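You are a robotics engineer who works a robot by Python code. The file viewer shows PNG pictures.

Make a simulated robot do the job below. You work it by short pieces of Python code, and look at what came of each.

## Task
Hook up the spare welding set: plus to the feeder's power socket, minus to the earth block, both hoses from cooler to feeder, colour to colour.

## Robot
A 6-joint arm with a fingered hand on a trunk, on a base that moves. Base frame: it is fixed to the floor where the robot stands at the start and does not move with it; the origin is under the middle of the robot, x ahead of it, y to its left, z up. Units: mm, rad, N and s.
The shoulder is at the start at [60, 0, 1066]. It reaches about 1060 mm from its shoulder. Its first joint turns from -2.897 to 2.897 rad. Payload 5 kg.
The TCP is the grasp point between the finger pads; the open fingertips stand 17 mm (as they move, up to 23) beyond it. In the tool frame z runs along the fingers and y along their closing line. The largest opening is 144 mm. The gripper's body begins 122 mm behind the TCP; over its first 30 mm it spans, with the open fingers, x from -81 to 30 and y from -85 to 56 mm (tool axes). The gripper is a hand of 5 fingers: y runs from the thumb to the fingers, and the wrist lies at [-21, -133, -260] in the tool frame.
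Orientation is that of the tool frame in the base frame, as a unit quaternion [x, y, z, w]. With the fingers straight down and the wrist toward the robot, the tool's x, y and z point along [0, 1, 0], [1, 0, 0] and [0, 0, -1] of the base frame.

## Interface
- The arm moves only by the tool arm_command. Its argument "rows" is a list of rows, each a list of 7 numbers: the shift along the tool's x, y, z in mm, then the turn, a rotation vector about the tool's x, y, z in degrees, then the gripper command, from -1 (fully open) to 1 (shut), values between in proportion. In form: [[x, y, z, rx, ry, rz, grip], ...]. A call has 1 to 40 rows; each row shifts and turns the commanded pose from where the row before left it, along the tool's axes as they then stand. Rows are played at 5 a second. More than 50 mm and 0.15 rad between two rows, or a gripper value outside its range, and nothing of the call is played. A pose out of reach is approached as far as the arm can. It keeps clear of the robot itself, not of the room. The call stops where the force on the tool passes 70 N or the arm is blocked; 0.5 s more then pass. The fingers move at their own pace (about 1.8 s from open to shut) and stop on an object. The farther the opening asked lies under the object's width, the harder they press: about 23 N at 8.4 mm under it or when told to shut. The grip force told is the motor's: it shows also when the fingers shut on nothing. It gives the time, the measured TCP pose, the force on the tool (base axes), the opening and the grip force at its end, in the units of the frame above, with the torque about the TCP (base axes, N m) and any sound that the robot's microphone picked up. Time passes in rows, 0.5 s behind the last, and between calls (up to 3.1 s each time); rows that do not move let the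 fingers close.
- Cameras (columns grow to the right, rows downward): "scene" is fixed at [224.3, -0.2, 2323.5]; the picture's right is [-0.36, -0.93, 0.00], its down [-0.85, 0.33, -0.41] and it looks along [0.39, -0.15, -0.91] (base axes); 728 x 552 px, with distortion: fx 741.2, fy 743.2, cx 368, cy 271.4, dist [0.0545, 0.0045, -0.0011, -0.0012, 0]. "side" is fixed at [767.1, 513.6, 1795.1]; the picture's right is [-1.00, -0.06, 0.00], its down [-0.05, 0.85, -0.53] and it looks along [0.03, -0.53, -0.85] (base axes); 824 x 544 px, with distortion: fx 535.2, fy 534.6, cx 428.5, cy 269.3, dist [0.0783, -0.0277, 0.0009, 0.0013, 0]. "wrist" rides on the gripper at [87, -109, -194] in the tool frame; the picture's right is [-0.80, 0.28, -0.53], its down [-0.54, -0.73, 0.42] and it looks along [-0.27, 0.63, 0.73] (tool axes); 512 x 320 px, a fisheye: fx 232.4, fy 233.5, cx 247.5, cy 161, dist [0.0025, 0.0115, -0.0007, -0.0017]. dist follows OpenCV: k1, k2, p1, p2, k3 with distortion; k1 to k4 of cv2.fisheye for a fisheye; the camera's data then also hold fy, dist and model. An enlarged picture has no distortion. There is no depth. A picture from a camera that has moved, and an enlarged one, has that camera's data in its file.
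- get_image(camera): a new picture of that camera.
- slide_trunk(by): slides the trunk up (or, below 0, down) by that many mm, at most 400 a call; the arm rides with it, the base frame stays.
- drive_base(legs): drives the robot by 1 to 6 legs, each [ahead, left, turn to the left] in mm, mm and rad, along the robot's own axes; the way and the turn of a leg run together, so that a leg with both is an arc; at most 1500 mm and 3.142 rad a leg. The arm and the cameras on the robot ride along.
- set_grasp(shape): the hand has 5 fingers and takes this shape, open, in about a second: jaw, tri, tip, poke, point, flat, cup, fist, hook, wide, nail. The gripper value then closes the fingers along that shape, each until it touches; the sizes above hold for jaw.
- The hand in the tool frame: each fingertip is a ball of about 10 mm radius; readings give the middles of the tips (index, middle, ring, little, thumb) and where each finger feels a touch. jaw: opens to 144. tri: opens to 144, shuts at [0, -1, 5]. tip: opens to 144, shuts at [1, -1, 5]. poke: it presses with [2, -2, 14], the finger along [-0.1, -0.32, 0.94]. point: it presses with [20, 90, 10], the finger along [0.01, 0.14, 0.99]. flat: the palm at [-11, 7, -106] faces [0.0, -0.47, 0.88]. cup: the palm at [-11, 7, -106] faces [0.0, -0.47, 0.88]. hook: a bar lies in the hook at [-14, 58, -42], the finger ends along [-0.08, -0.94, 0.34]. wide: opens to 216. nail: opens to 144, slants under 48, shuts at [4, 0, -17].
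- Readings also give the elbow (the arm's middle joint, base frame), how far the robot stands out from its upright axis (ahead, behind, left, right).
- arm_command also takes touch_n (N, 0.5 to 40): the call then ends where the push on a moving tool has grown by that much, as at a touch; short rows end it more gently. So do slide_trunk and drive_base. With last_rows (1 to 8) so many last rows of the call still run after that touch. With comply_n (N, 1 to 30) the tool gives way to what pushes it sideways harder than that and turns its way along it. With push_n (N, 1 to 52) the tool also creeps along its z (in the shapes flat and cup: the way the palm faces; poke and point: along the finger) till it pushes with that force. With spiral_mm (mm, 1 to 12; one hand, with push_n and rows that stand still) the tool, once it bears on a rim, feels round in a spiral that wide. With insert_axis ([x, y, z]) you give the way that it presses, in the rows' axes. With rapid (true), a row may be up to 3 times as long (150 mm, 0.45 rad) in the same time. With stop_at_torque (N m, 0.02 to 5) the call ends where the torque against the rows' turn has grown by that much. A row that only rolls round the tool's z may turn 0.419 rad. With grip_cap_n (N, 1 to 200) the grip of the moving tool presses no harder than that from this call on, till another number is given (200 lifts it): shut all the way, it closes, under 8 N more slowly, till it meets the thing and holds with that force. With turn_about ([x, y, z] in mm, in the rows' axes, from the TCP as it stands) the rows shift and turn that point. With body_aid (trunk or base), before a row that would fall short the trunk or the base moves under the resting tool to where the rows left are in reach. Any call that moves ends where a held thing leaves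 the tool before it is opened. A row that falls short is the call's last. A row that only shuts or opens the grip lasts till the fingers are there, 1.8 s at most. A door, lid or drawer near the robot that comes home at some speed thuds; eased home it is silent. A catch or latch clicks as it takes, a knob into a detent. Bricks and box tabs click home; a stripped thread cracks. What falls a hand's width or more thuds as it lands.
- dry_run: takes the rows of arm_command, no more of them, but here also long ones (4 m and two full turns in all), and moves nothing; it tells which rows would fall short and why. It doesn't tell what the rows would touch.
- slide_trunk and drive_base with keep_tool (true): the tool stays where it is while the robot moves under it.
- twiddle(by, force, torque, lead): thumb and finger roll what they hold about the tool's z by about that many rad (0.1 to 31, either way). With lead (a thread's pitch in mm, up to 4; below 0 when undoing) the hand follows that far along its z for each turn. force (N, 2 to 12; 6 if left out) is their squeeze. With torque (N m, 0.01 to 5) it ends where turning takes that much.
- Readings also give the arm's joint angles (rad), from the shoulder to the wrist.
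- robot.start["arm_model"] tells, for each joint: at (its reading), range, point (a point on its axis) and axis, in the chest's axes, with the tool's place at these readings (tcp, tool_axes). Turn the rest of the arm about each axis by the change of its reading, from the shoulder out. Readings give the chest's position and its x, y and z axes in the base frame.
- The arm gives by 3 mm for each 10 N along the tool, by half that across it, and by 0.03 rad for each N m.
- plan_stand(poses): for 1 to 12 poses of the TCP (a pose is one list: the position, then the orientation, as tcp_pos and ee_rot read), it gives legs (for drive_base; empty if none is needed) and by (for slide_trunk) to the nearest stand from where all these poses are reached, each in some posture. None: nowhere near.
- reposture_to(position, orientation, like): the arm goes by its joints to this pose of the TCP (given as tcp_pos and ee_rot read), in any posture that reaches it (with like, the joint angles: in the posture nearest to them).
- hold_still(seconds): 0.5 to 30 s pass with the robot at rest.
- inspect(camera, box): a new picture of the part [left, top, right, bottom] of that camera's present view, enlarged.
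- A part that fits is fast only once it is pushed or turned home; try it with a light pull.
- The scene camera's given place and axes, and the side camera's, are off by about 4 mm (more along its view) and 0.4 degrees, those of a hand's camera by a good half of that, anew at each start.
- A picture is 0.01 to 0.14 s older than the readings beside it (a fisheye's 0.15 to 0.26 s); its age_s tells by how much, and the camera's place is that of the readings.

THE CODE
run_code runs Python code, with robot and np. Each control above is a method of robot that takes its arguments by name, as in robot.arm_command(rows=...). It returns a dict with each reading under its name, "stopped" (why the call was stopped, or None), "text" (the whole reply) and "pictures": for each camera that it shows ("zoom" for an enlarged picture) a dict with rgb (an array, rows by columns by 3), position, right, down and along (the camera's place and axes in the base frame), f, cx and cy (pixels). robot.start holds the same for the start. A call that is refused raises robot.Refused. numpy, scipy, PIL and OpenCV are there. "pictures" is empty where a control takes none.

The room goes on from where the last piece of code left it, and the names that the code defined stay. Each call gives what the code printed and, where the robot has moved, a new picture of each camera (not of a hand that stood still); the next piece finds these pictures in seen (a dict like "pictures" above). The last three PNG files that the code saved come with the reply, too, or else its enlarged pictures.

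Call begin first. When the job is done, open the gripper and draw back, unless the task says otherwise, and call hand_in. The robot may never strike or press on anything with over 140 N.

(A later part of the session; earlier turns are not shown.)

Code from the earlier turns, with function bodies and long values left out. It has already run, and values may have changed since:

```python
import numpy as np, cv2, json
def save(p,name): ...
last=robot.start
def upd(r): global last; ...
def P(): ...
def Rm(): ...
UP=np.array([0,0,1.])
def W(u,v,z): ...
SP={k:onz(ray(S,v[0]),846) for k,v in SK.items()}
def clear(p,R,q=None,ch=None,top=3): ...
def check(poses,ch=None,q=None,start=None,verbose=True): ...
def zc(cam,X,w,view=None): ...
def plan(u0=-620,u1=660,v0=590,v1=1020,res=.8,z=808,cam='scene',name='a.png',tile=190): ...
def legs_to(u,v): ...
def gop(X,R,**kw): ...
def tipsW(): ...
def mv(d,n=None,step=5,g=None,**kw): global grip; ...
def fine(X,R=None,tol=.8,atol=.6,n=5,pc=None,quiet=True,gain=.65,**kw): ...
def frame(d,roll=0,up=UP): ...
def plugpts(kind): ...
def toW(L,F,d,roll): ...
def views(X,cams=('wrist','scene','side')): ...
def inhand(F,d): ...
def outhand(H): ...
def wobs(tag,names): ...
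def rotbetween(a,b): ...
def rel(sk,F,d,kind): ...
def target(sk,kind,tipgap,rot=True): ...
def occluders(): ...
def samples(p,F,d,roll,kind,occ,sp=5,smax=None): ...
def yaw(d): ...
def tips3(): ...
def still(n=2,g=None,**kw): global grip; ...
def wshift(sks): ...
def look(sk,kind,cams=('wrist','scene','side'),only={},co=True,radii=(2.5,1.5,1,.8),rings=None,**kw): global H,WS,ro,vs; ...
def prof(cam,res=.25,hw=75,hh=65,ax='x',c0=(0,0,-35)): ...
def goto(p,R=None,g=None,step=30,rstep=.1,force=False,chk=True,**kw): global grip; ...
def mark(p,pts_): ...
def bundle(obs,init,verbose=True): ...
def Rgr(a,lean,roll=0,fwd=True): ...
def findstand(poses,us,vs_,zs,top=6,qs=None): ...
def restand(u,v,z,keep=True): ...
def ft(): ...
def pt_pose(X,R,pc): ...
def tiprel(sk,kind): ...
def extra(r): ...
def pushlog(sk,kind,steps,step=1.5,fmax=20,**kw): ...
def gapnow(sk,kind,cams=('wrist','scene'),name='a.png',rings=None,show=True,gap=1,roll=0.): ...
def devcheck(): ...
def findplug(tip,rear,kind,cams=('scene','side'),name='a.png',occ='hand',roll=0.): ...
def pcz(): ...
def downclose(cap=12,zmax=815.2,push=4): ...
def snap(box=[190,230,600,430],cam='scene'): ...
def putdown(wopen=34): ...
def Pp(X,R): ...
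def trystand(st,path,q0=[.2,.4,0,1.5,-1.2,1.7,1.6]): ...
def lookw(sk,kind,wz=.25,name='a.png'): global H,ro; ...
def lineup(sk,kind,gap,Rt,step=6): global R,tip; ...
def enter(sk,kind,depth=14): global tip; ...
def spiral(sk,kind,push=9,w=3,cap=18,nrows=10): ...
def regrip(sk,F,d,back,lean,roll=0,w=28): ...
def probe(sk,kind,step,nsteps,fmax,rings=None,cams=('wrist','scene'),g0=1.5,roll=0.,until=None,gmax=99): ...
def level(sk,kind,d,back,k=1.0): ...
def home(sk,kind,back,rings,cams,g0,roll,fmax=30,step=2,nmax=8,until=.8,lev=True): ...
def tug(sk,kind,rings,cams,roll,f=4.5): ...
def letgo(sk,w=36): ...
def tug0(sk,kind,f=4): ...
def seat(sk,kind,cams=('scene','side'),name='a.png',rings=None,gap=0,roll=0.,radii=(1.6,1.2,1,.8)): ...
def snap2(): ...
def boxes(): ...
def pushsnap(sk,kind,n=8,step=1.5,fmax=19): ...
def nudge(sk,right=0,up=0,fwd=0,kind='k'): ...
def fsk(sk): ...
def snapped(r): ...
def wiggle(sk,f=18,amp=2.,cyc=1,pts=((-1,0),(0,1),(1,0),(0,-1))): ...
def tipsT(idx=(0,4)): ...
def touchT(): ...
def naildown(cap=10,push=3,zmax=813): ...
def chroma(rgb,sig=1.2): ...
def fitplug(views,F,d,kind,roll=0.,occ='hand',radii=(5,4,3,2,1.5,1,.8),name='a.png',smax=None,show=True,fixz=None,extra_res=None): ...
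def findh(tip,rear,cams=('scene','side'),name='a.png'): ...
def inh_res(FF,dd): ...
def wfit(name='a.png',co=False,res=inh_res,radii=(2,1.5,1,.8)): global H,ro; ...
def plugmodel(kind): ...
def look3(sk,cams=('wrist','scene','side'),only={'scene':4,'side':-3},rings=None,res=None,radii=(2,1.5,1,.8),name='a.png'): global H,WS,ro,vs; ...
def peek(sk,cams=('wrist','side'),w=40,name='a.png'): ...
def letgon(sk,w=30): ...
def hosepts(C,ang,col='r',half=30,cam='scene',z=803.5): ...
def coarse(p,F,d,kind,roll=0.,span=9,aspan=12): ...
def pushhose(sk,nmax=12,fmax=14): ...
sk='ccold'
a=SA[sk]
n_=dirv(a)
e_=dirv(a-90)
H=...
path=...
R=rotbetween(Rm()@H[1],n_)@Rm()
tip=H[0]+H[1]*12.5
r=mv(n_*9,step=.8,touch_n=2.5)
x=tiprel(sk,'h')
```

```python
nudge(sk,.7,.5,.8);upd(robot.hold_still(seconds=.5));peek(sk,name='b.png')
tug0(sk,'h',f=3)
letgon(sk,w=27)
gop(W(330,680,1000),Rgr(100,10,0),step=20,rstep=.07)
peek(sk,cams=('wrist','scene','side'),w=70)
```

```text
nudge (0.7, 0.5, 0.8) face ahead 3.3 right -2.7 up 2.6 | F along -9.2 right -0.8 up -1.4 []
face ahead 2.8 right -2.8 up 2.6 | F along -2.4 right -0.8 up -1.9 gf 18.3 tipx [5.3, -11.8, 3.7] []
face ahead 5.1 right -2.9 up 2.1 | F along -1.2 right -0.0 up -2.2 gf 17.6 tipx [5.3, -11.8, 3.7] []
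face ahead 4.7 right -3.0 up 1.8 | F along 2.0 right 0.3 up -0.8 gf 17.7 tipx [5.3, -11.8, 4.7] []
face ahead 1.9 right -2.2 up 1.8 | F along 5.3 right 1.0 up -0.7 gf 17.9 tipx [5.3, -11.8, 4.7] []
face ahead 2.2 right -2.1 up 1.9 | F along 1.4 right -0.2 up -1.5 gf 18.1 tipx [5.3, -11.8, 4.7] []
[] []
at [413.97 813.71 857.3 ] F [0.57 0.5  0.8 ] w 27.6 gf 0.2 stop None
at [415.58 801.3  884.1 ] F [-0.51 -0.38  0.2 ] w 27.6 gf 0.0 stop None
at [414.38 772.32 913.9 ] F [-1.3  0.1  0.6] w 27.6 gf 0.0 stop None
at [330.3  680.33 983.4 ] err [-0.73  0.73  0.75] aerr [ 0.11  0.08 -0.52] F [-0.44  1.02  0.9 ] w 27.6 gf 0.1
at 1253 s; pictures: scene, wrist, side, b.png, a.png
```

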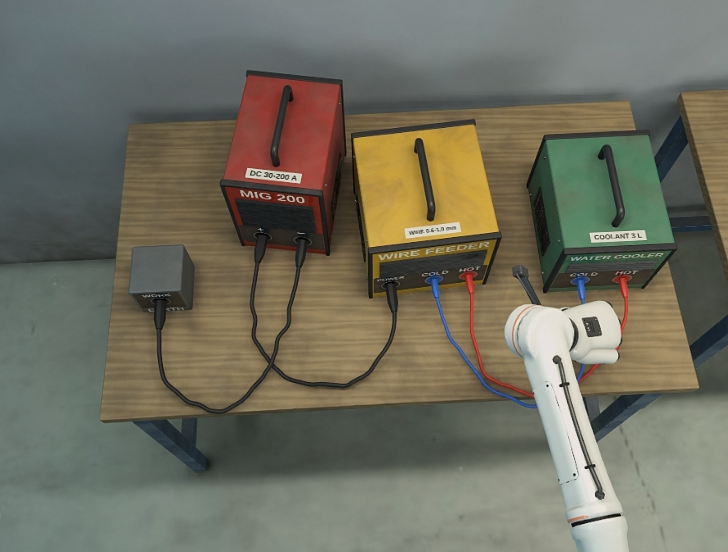

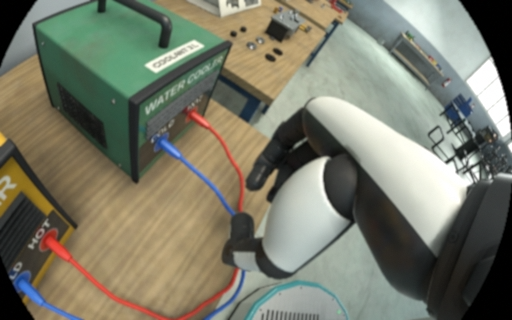

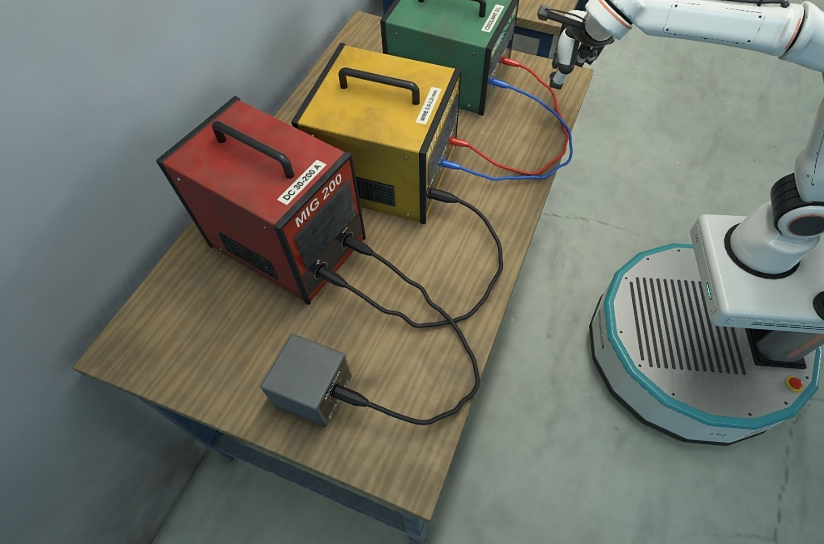

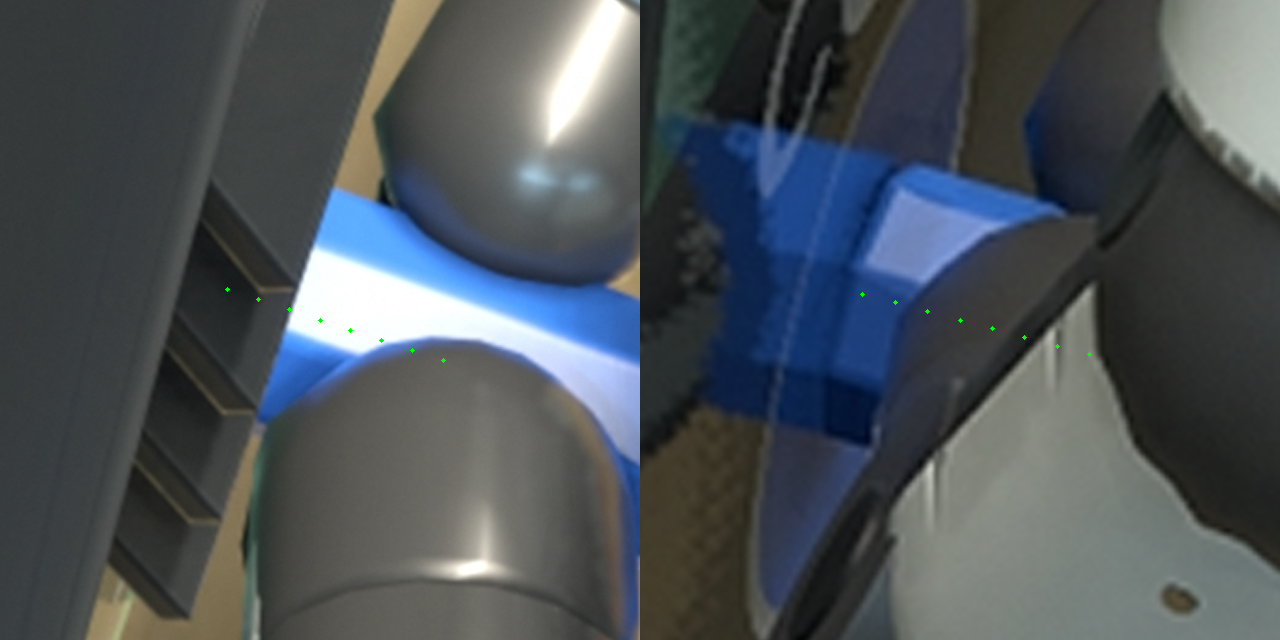

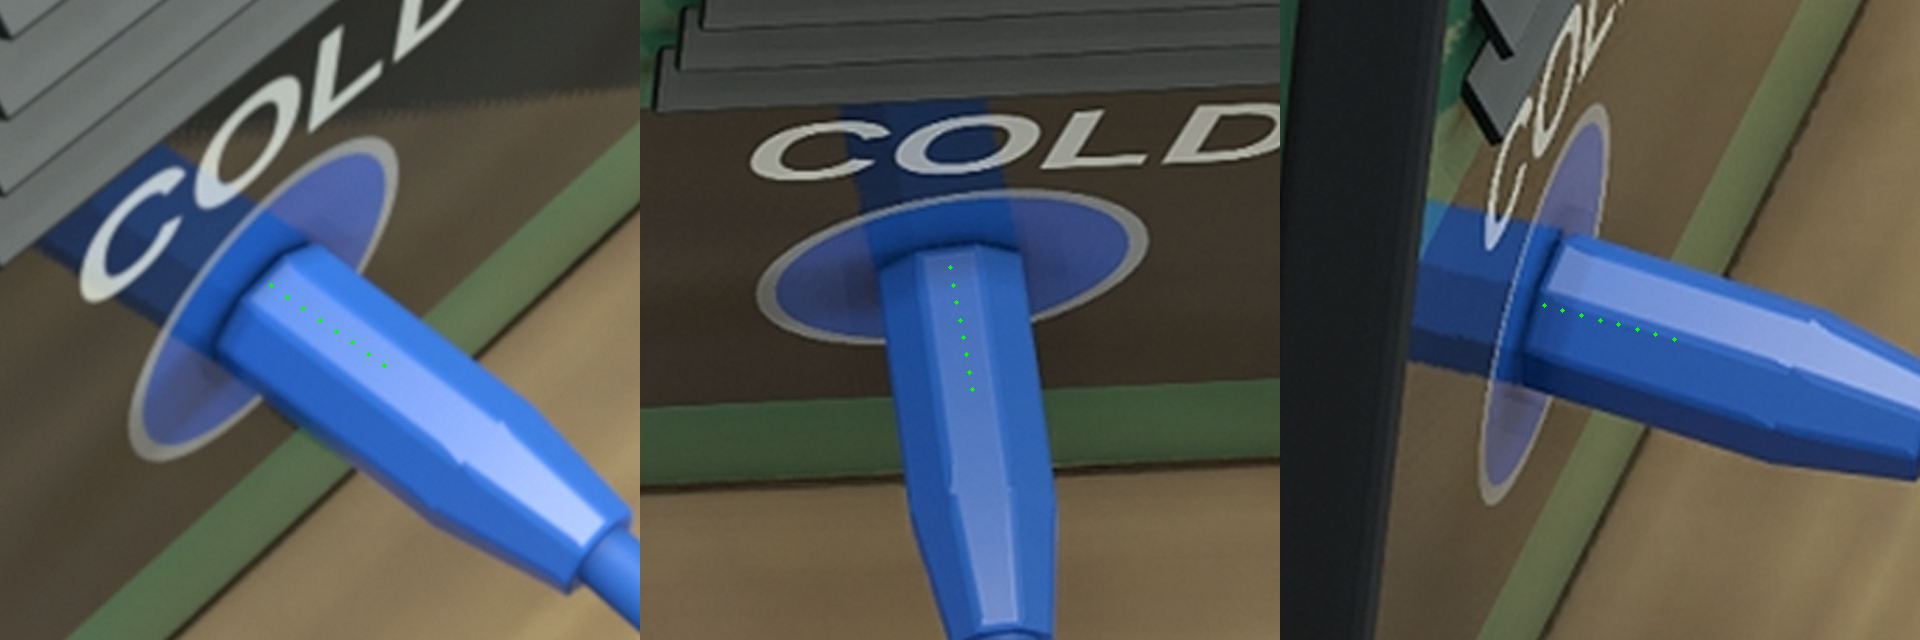

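```python
r=still(8,-1)
print(last.get('text') if isinstance(last,dict) else last)
```

```text
t: 1259.5
tcp_pos: [545.0, -524.6, 983.2]
ee_rot: [0.993, -0.074, 0.088, 0.005]
force: [-0.4, 0.2, 0.3]
mean force: [0.09, -0.02, 0.07]
moment: [0.0, 0.0, -0.01]
gripper_width: 135.8
grip_force: 0.0
shape: nail
fingertips: [[0.4, 80.5, 4.0], [-13.7, -5.5, -66.6], [-36.3, -10.3, -77.2], [-52.2, -12.2, -87.9], [-0.1, -82.2, 1.9]]
joint angles: [0.166, 0.192, 0.0, 1.361, -1.166, 1.712, 1.121]
elbow: [93.4, -312.9, 1192.9]
joints allow a turn about the tool's z of: [0.873, -3.142]
trunk travel left (down, up): [-260.0, 330.0]
robot x, y, heading: [-72.3, -297.0, -0.009]
stands out: [702.0, 319.0, 319.0, 320.0]
chest position: [-69.5, -292.4, 850.9]
chest axes: [[0.9999, -0.0116, -0.001], [0.0116, 0.9999, 0.0], [0.001, 0.0, 1.0]]
at 1260 s; pictures: scene, wrist, side
```

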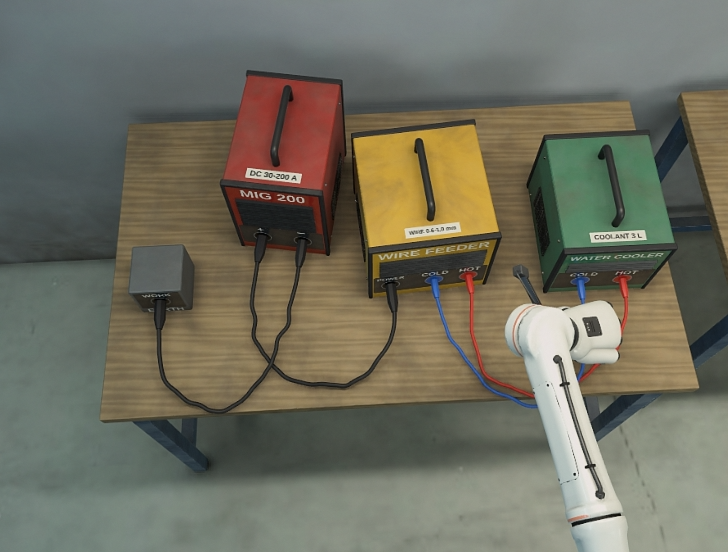

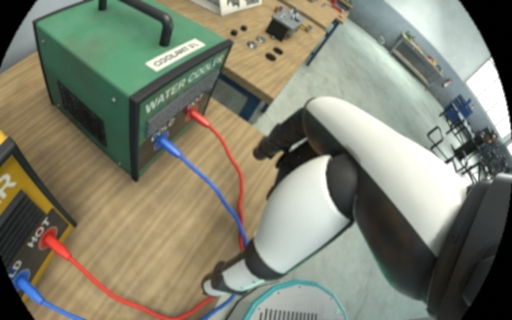

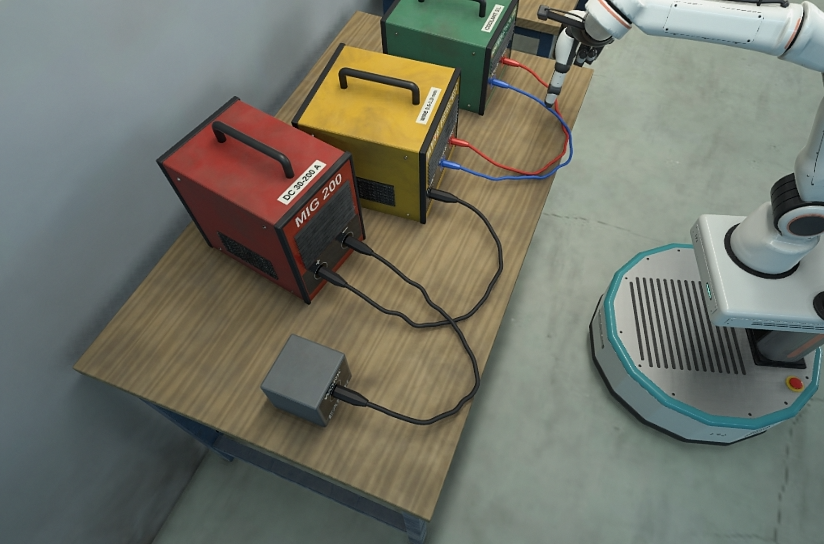

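```python
r=upd(robot.slide_trunk(by=90)); print(r['stopped'])
print(legs_to(300,-170))
r=upd(robot.drive_base(legs=legs_to(300,-170),touch_n=8)); print(r['stopped'], r['text'])
r=upd(robot.hold_still(seconds=8)); print(r['text'][-300:])
devcheck()
plan(name='plan.png')
```

```text
None
[[-182.64068841085987, 62.58879082397422, 0.0]]
None t: 1267.8
tcp_pos: [361.5, -460.0, 1073.8]
ee_rot: [0.993, -0.074, 0.088, 0.005]
force: [-0.9, 0.2, -0.3]
moment: [0.0, -0.01, 0.01]
gripper_width: 135.8
grip_force: 0.2
shape: nail
fingertips: [[0.4, 80.5, 4.0], [-13.7, -5.5, -66.6], [-36.3, -10.3, -77.2], [-52.2, -12.2, -87.9], [-0.1, -82.2, 1.9]]
joint angles: [0.166, 0.19, 0.0, 1.367, -1.166, 1.709, 1.124]
elbow: [-89.0, -246.1, 1282.2]
trunk travel left (down, up): [-351.0, 239.0]
robot x, y, heading: [-249.0, -229.3, -0.015]
stands out: [701.0, 319.0, 319.0, 320.0]
chest position: [-252.6, -228.2, 941.8]
chest axes: [[0.9999, -0.0116, -0.0008], [0.0116, 0.9999, -0.0001], [0.0008, 0.0001, 1.0]]
, 1.71, 1.124]
elbow: [-89.0, -246.1, 1282.2]
trunk travel left (down, up): [-351.0, 239.0]
robot x, y, heading: [-249.0, -229.3, -0.015]
stands out: [701.0, 319.0, 319.0, 320.0]
chest position: [-252.4, -228.2, 941.8]
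chest axes: [[0.9999, -0.0116, -0.001], [0.0116, 0.9999, 0.0], [0.001, 0.0, 1.0]]
lmig moved [0.1  0.01 0.  ] angle 79.6 109.8 21.9
lfeed moved [-0.08  0.06  0.  ] angle 94.3 109.9 22.0
lcool moved [ 0.03 -0.05  0.  ] angle 89.5 110.2 22.2
at 1279 s; pictures: scene, wrist, side, plan.png
```

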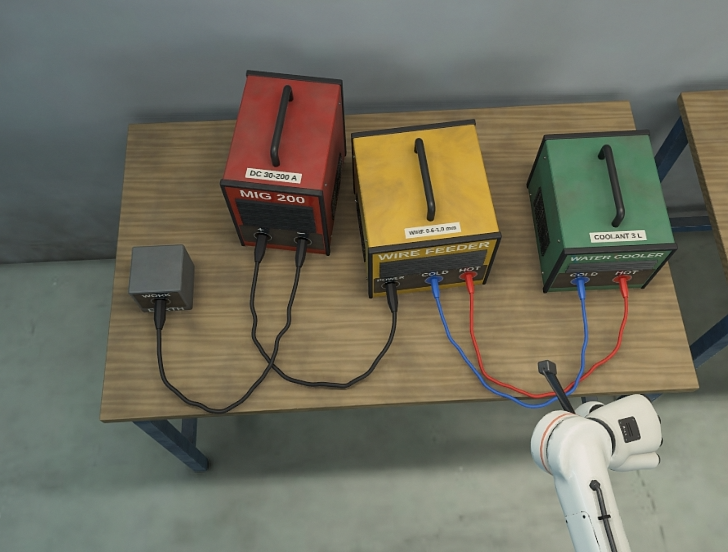

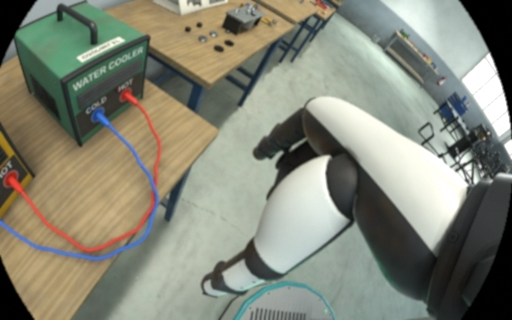

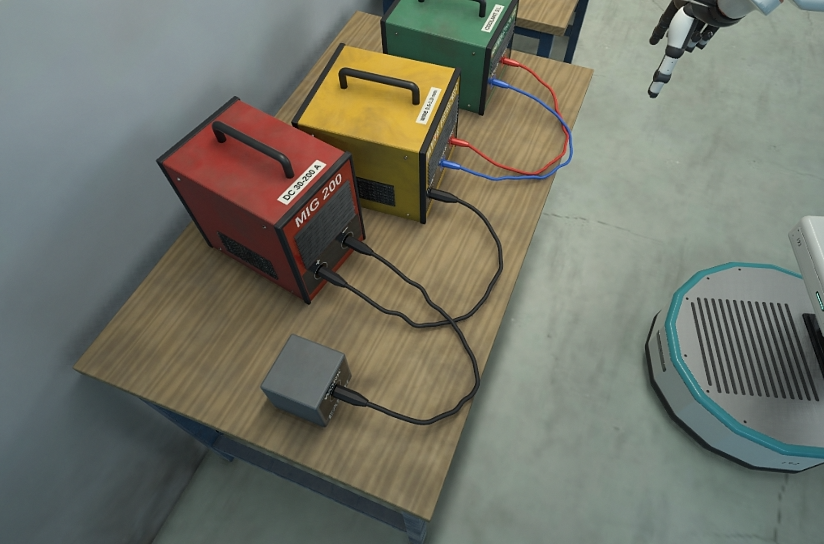

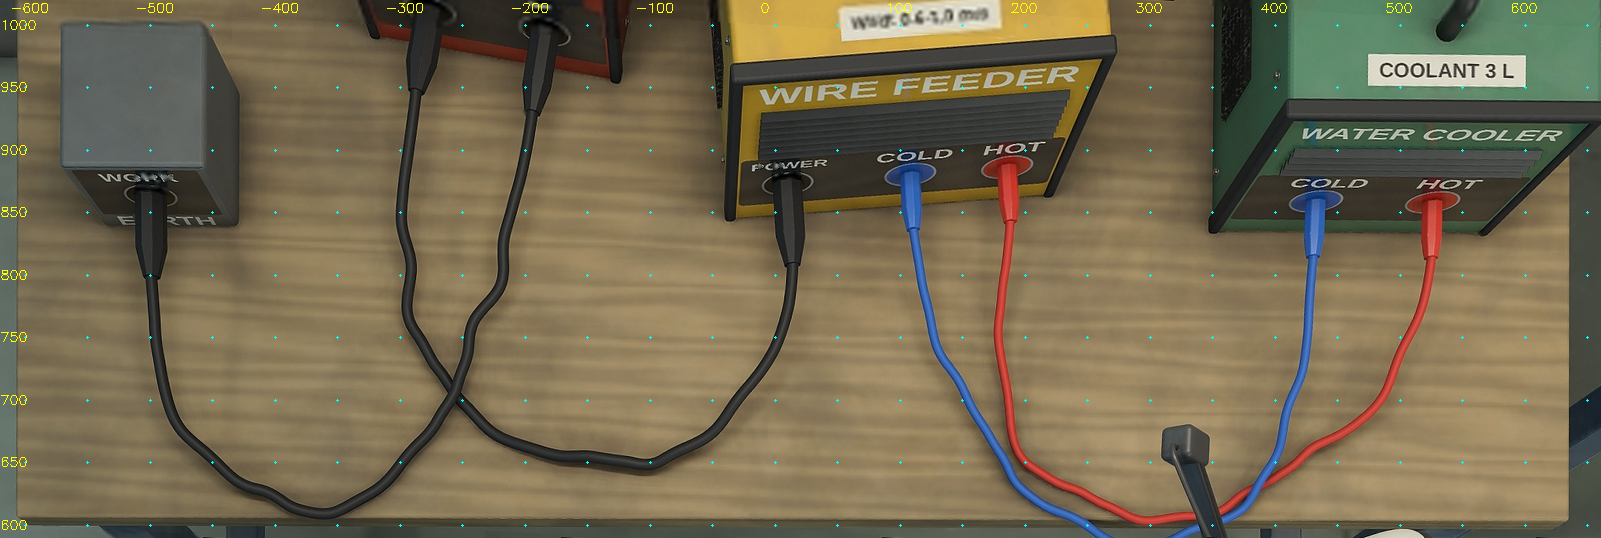

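```python
from PIL import Image
def tile(keys,name):
    ims=[]
    for k in keys:
        peek(k,cams=('scene','side'),w=90,name='t.png')
        im=np.array(Image.open('t.png').convert('RGB'));im=cv2.resize(im,(800,400),interpolation=cv2.INTER_AREA).copy()
        cv2.putText(im,k,(5,22),0,.8,(255,255,0),2);ims.append(im)
    save(np.vstack([np.hstack(ims[:2]),np.hstack(ims[2:])]),name)
tile(['plus','minus','earth','power'],'c1.png')
tile(['fcold','fhot','ccold','chot'],'c2.png')
a=robot.inspect(camera='scene',box=[235,205,330,275])['pictures']['zoom']['rgb']
b=robot.inspect(camera='side',box=[290,210,390,295])['pictures']['zoom']['rgb']
h=600
save(np.hstack([cv2.resize(x,(int(x.shape[1]*h/x.shape[0]),h),interpolation=cv2.INTER_CUBIC) for x in (a,b)]),'c3.png')
```

```text
at 1290 s; pictures: t.png, c2.png, c3.png
```

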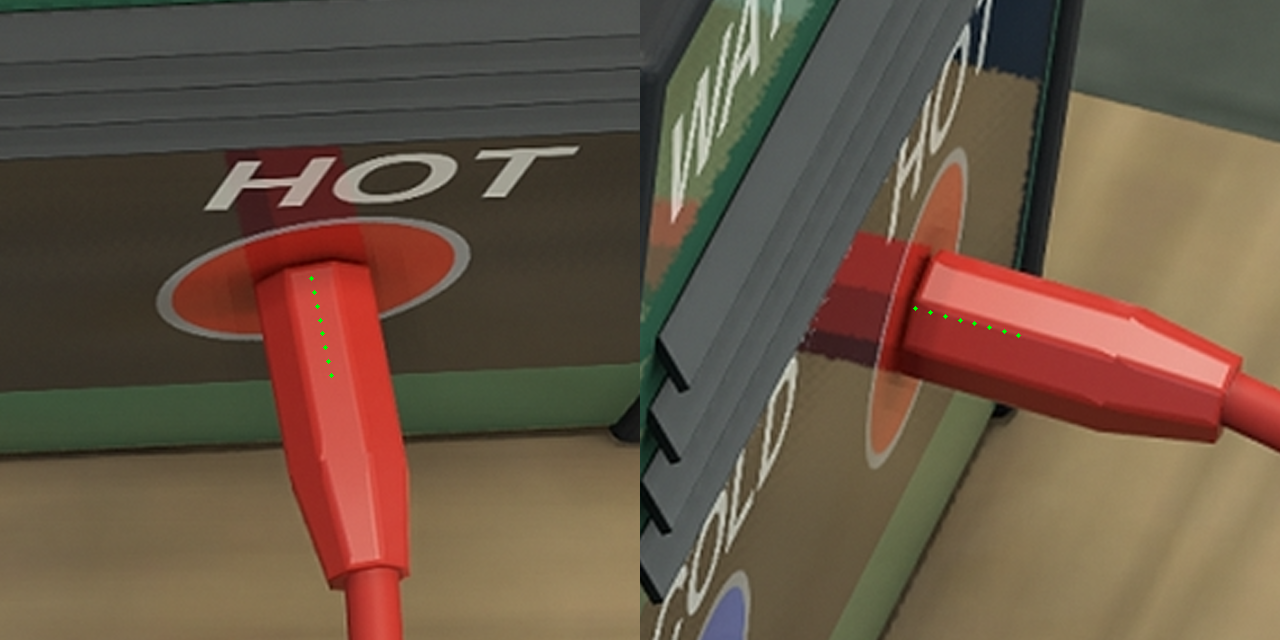

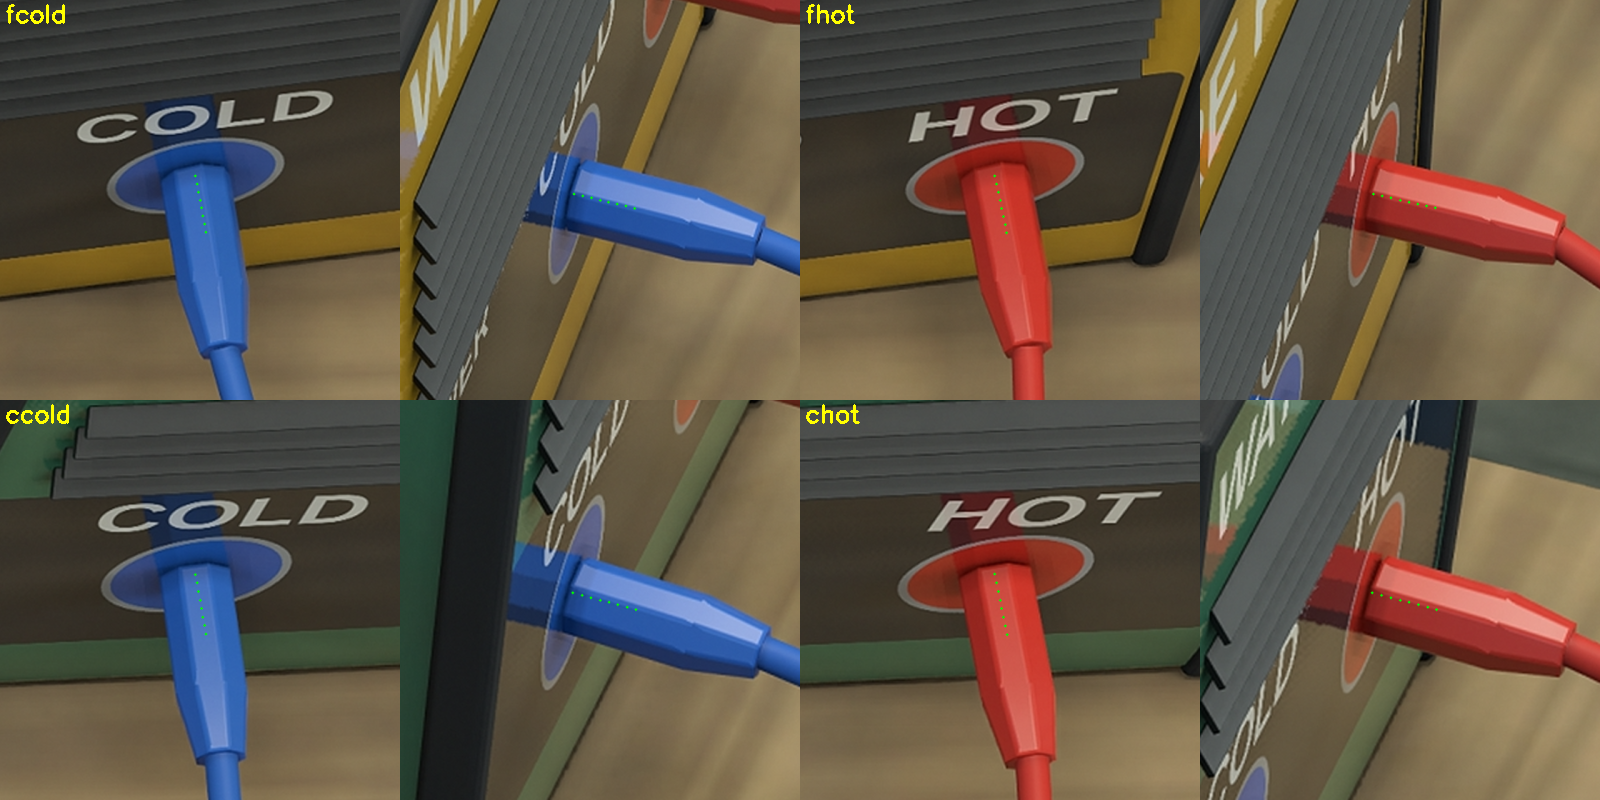

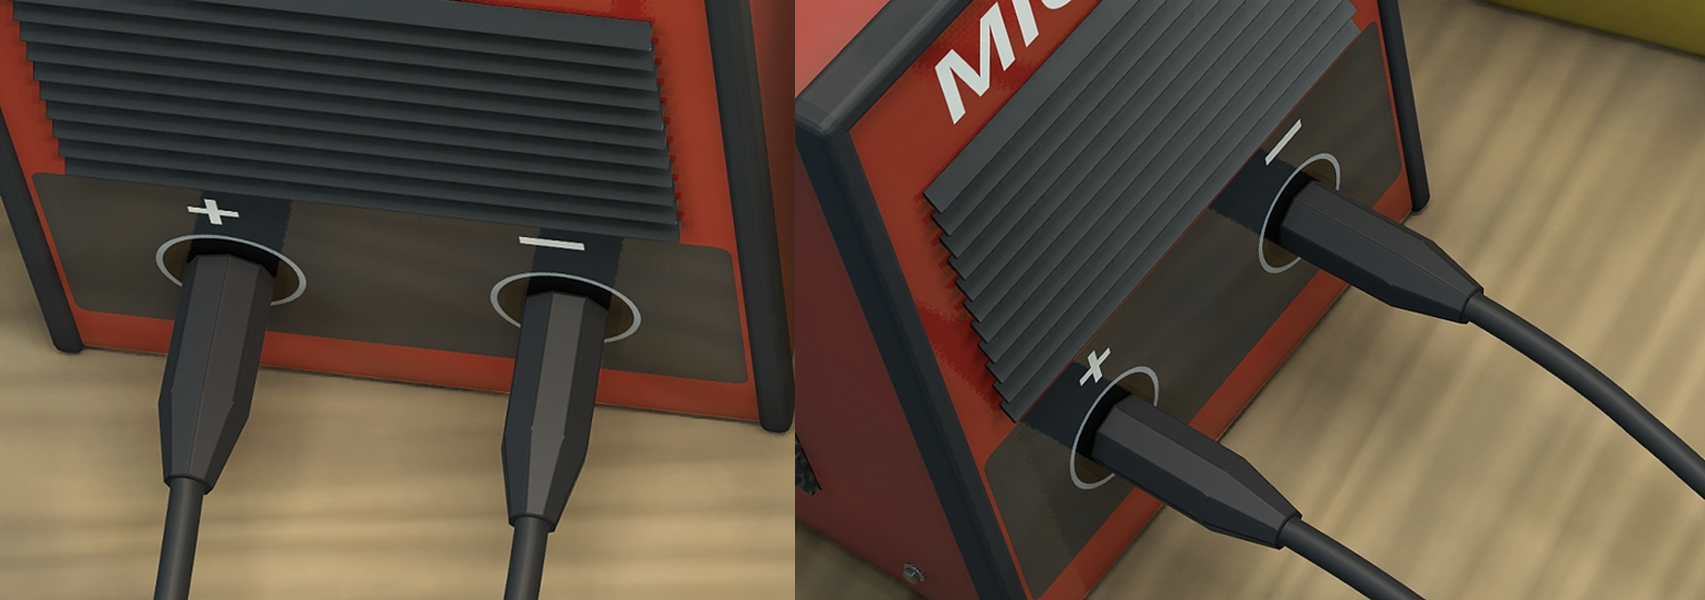

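```python
im=np.array(Image.open('c1.png').convert('RGB'));save(im,'d1.png')
a=robot.inspect(camera='scene',box=[240,330,310,400])['pictures']['zoom']['rgb']
b=robot.inspect(camera='side',box=[410,285,490,355])['pictures']['zoom']['rgb']
h=600
save(np.hstack([cv2.resize(x,(int(x.shape[1]*h/x.shape[0]),h),interpolation=cv2.INTER_CUBIC) for x in (a,b)]),'d2.png')
```

```text
at 1293 s; pictures: d1.png, d2.png
```

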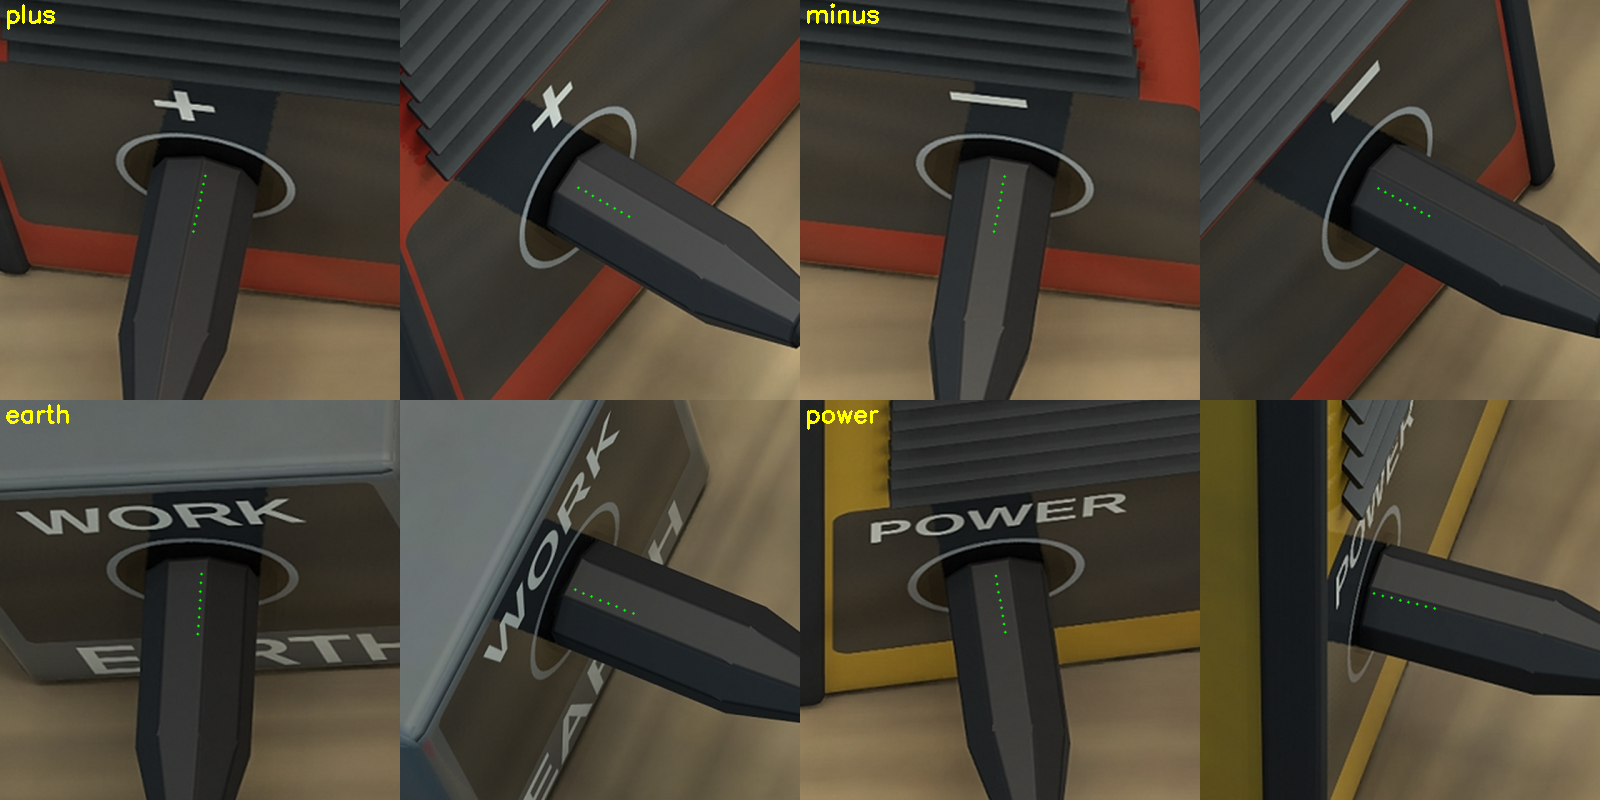

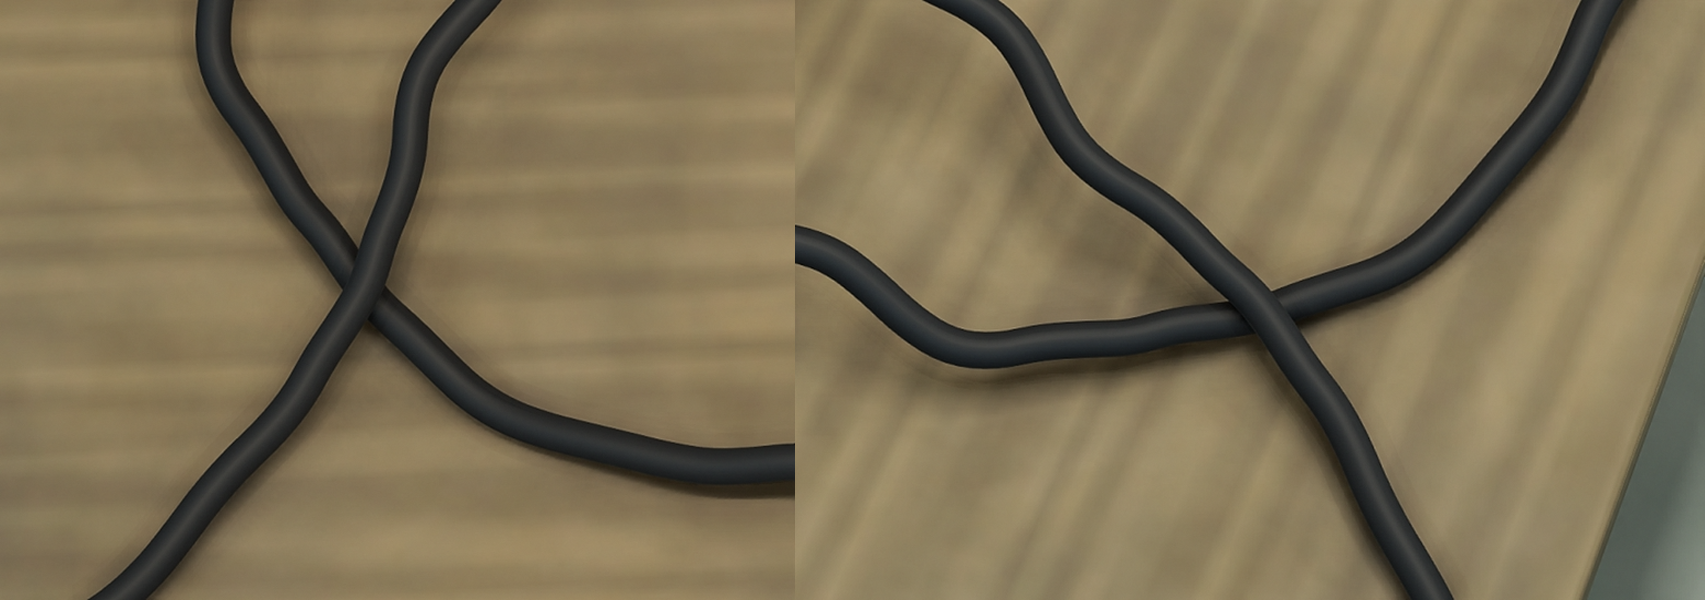

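Request:
hand_in()

```text
Handed in.
```

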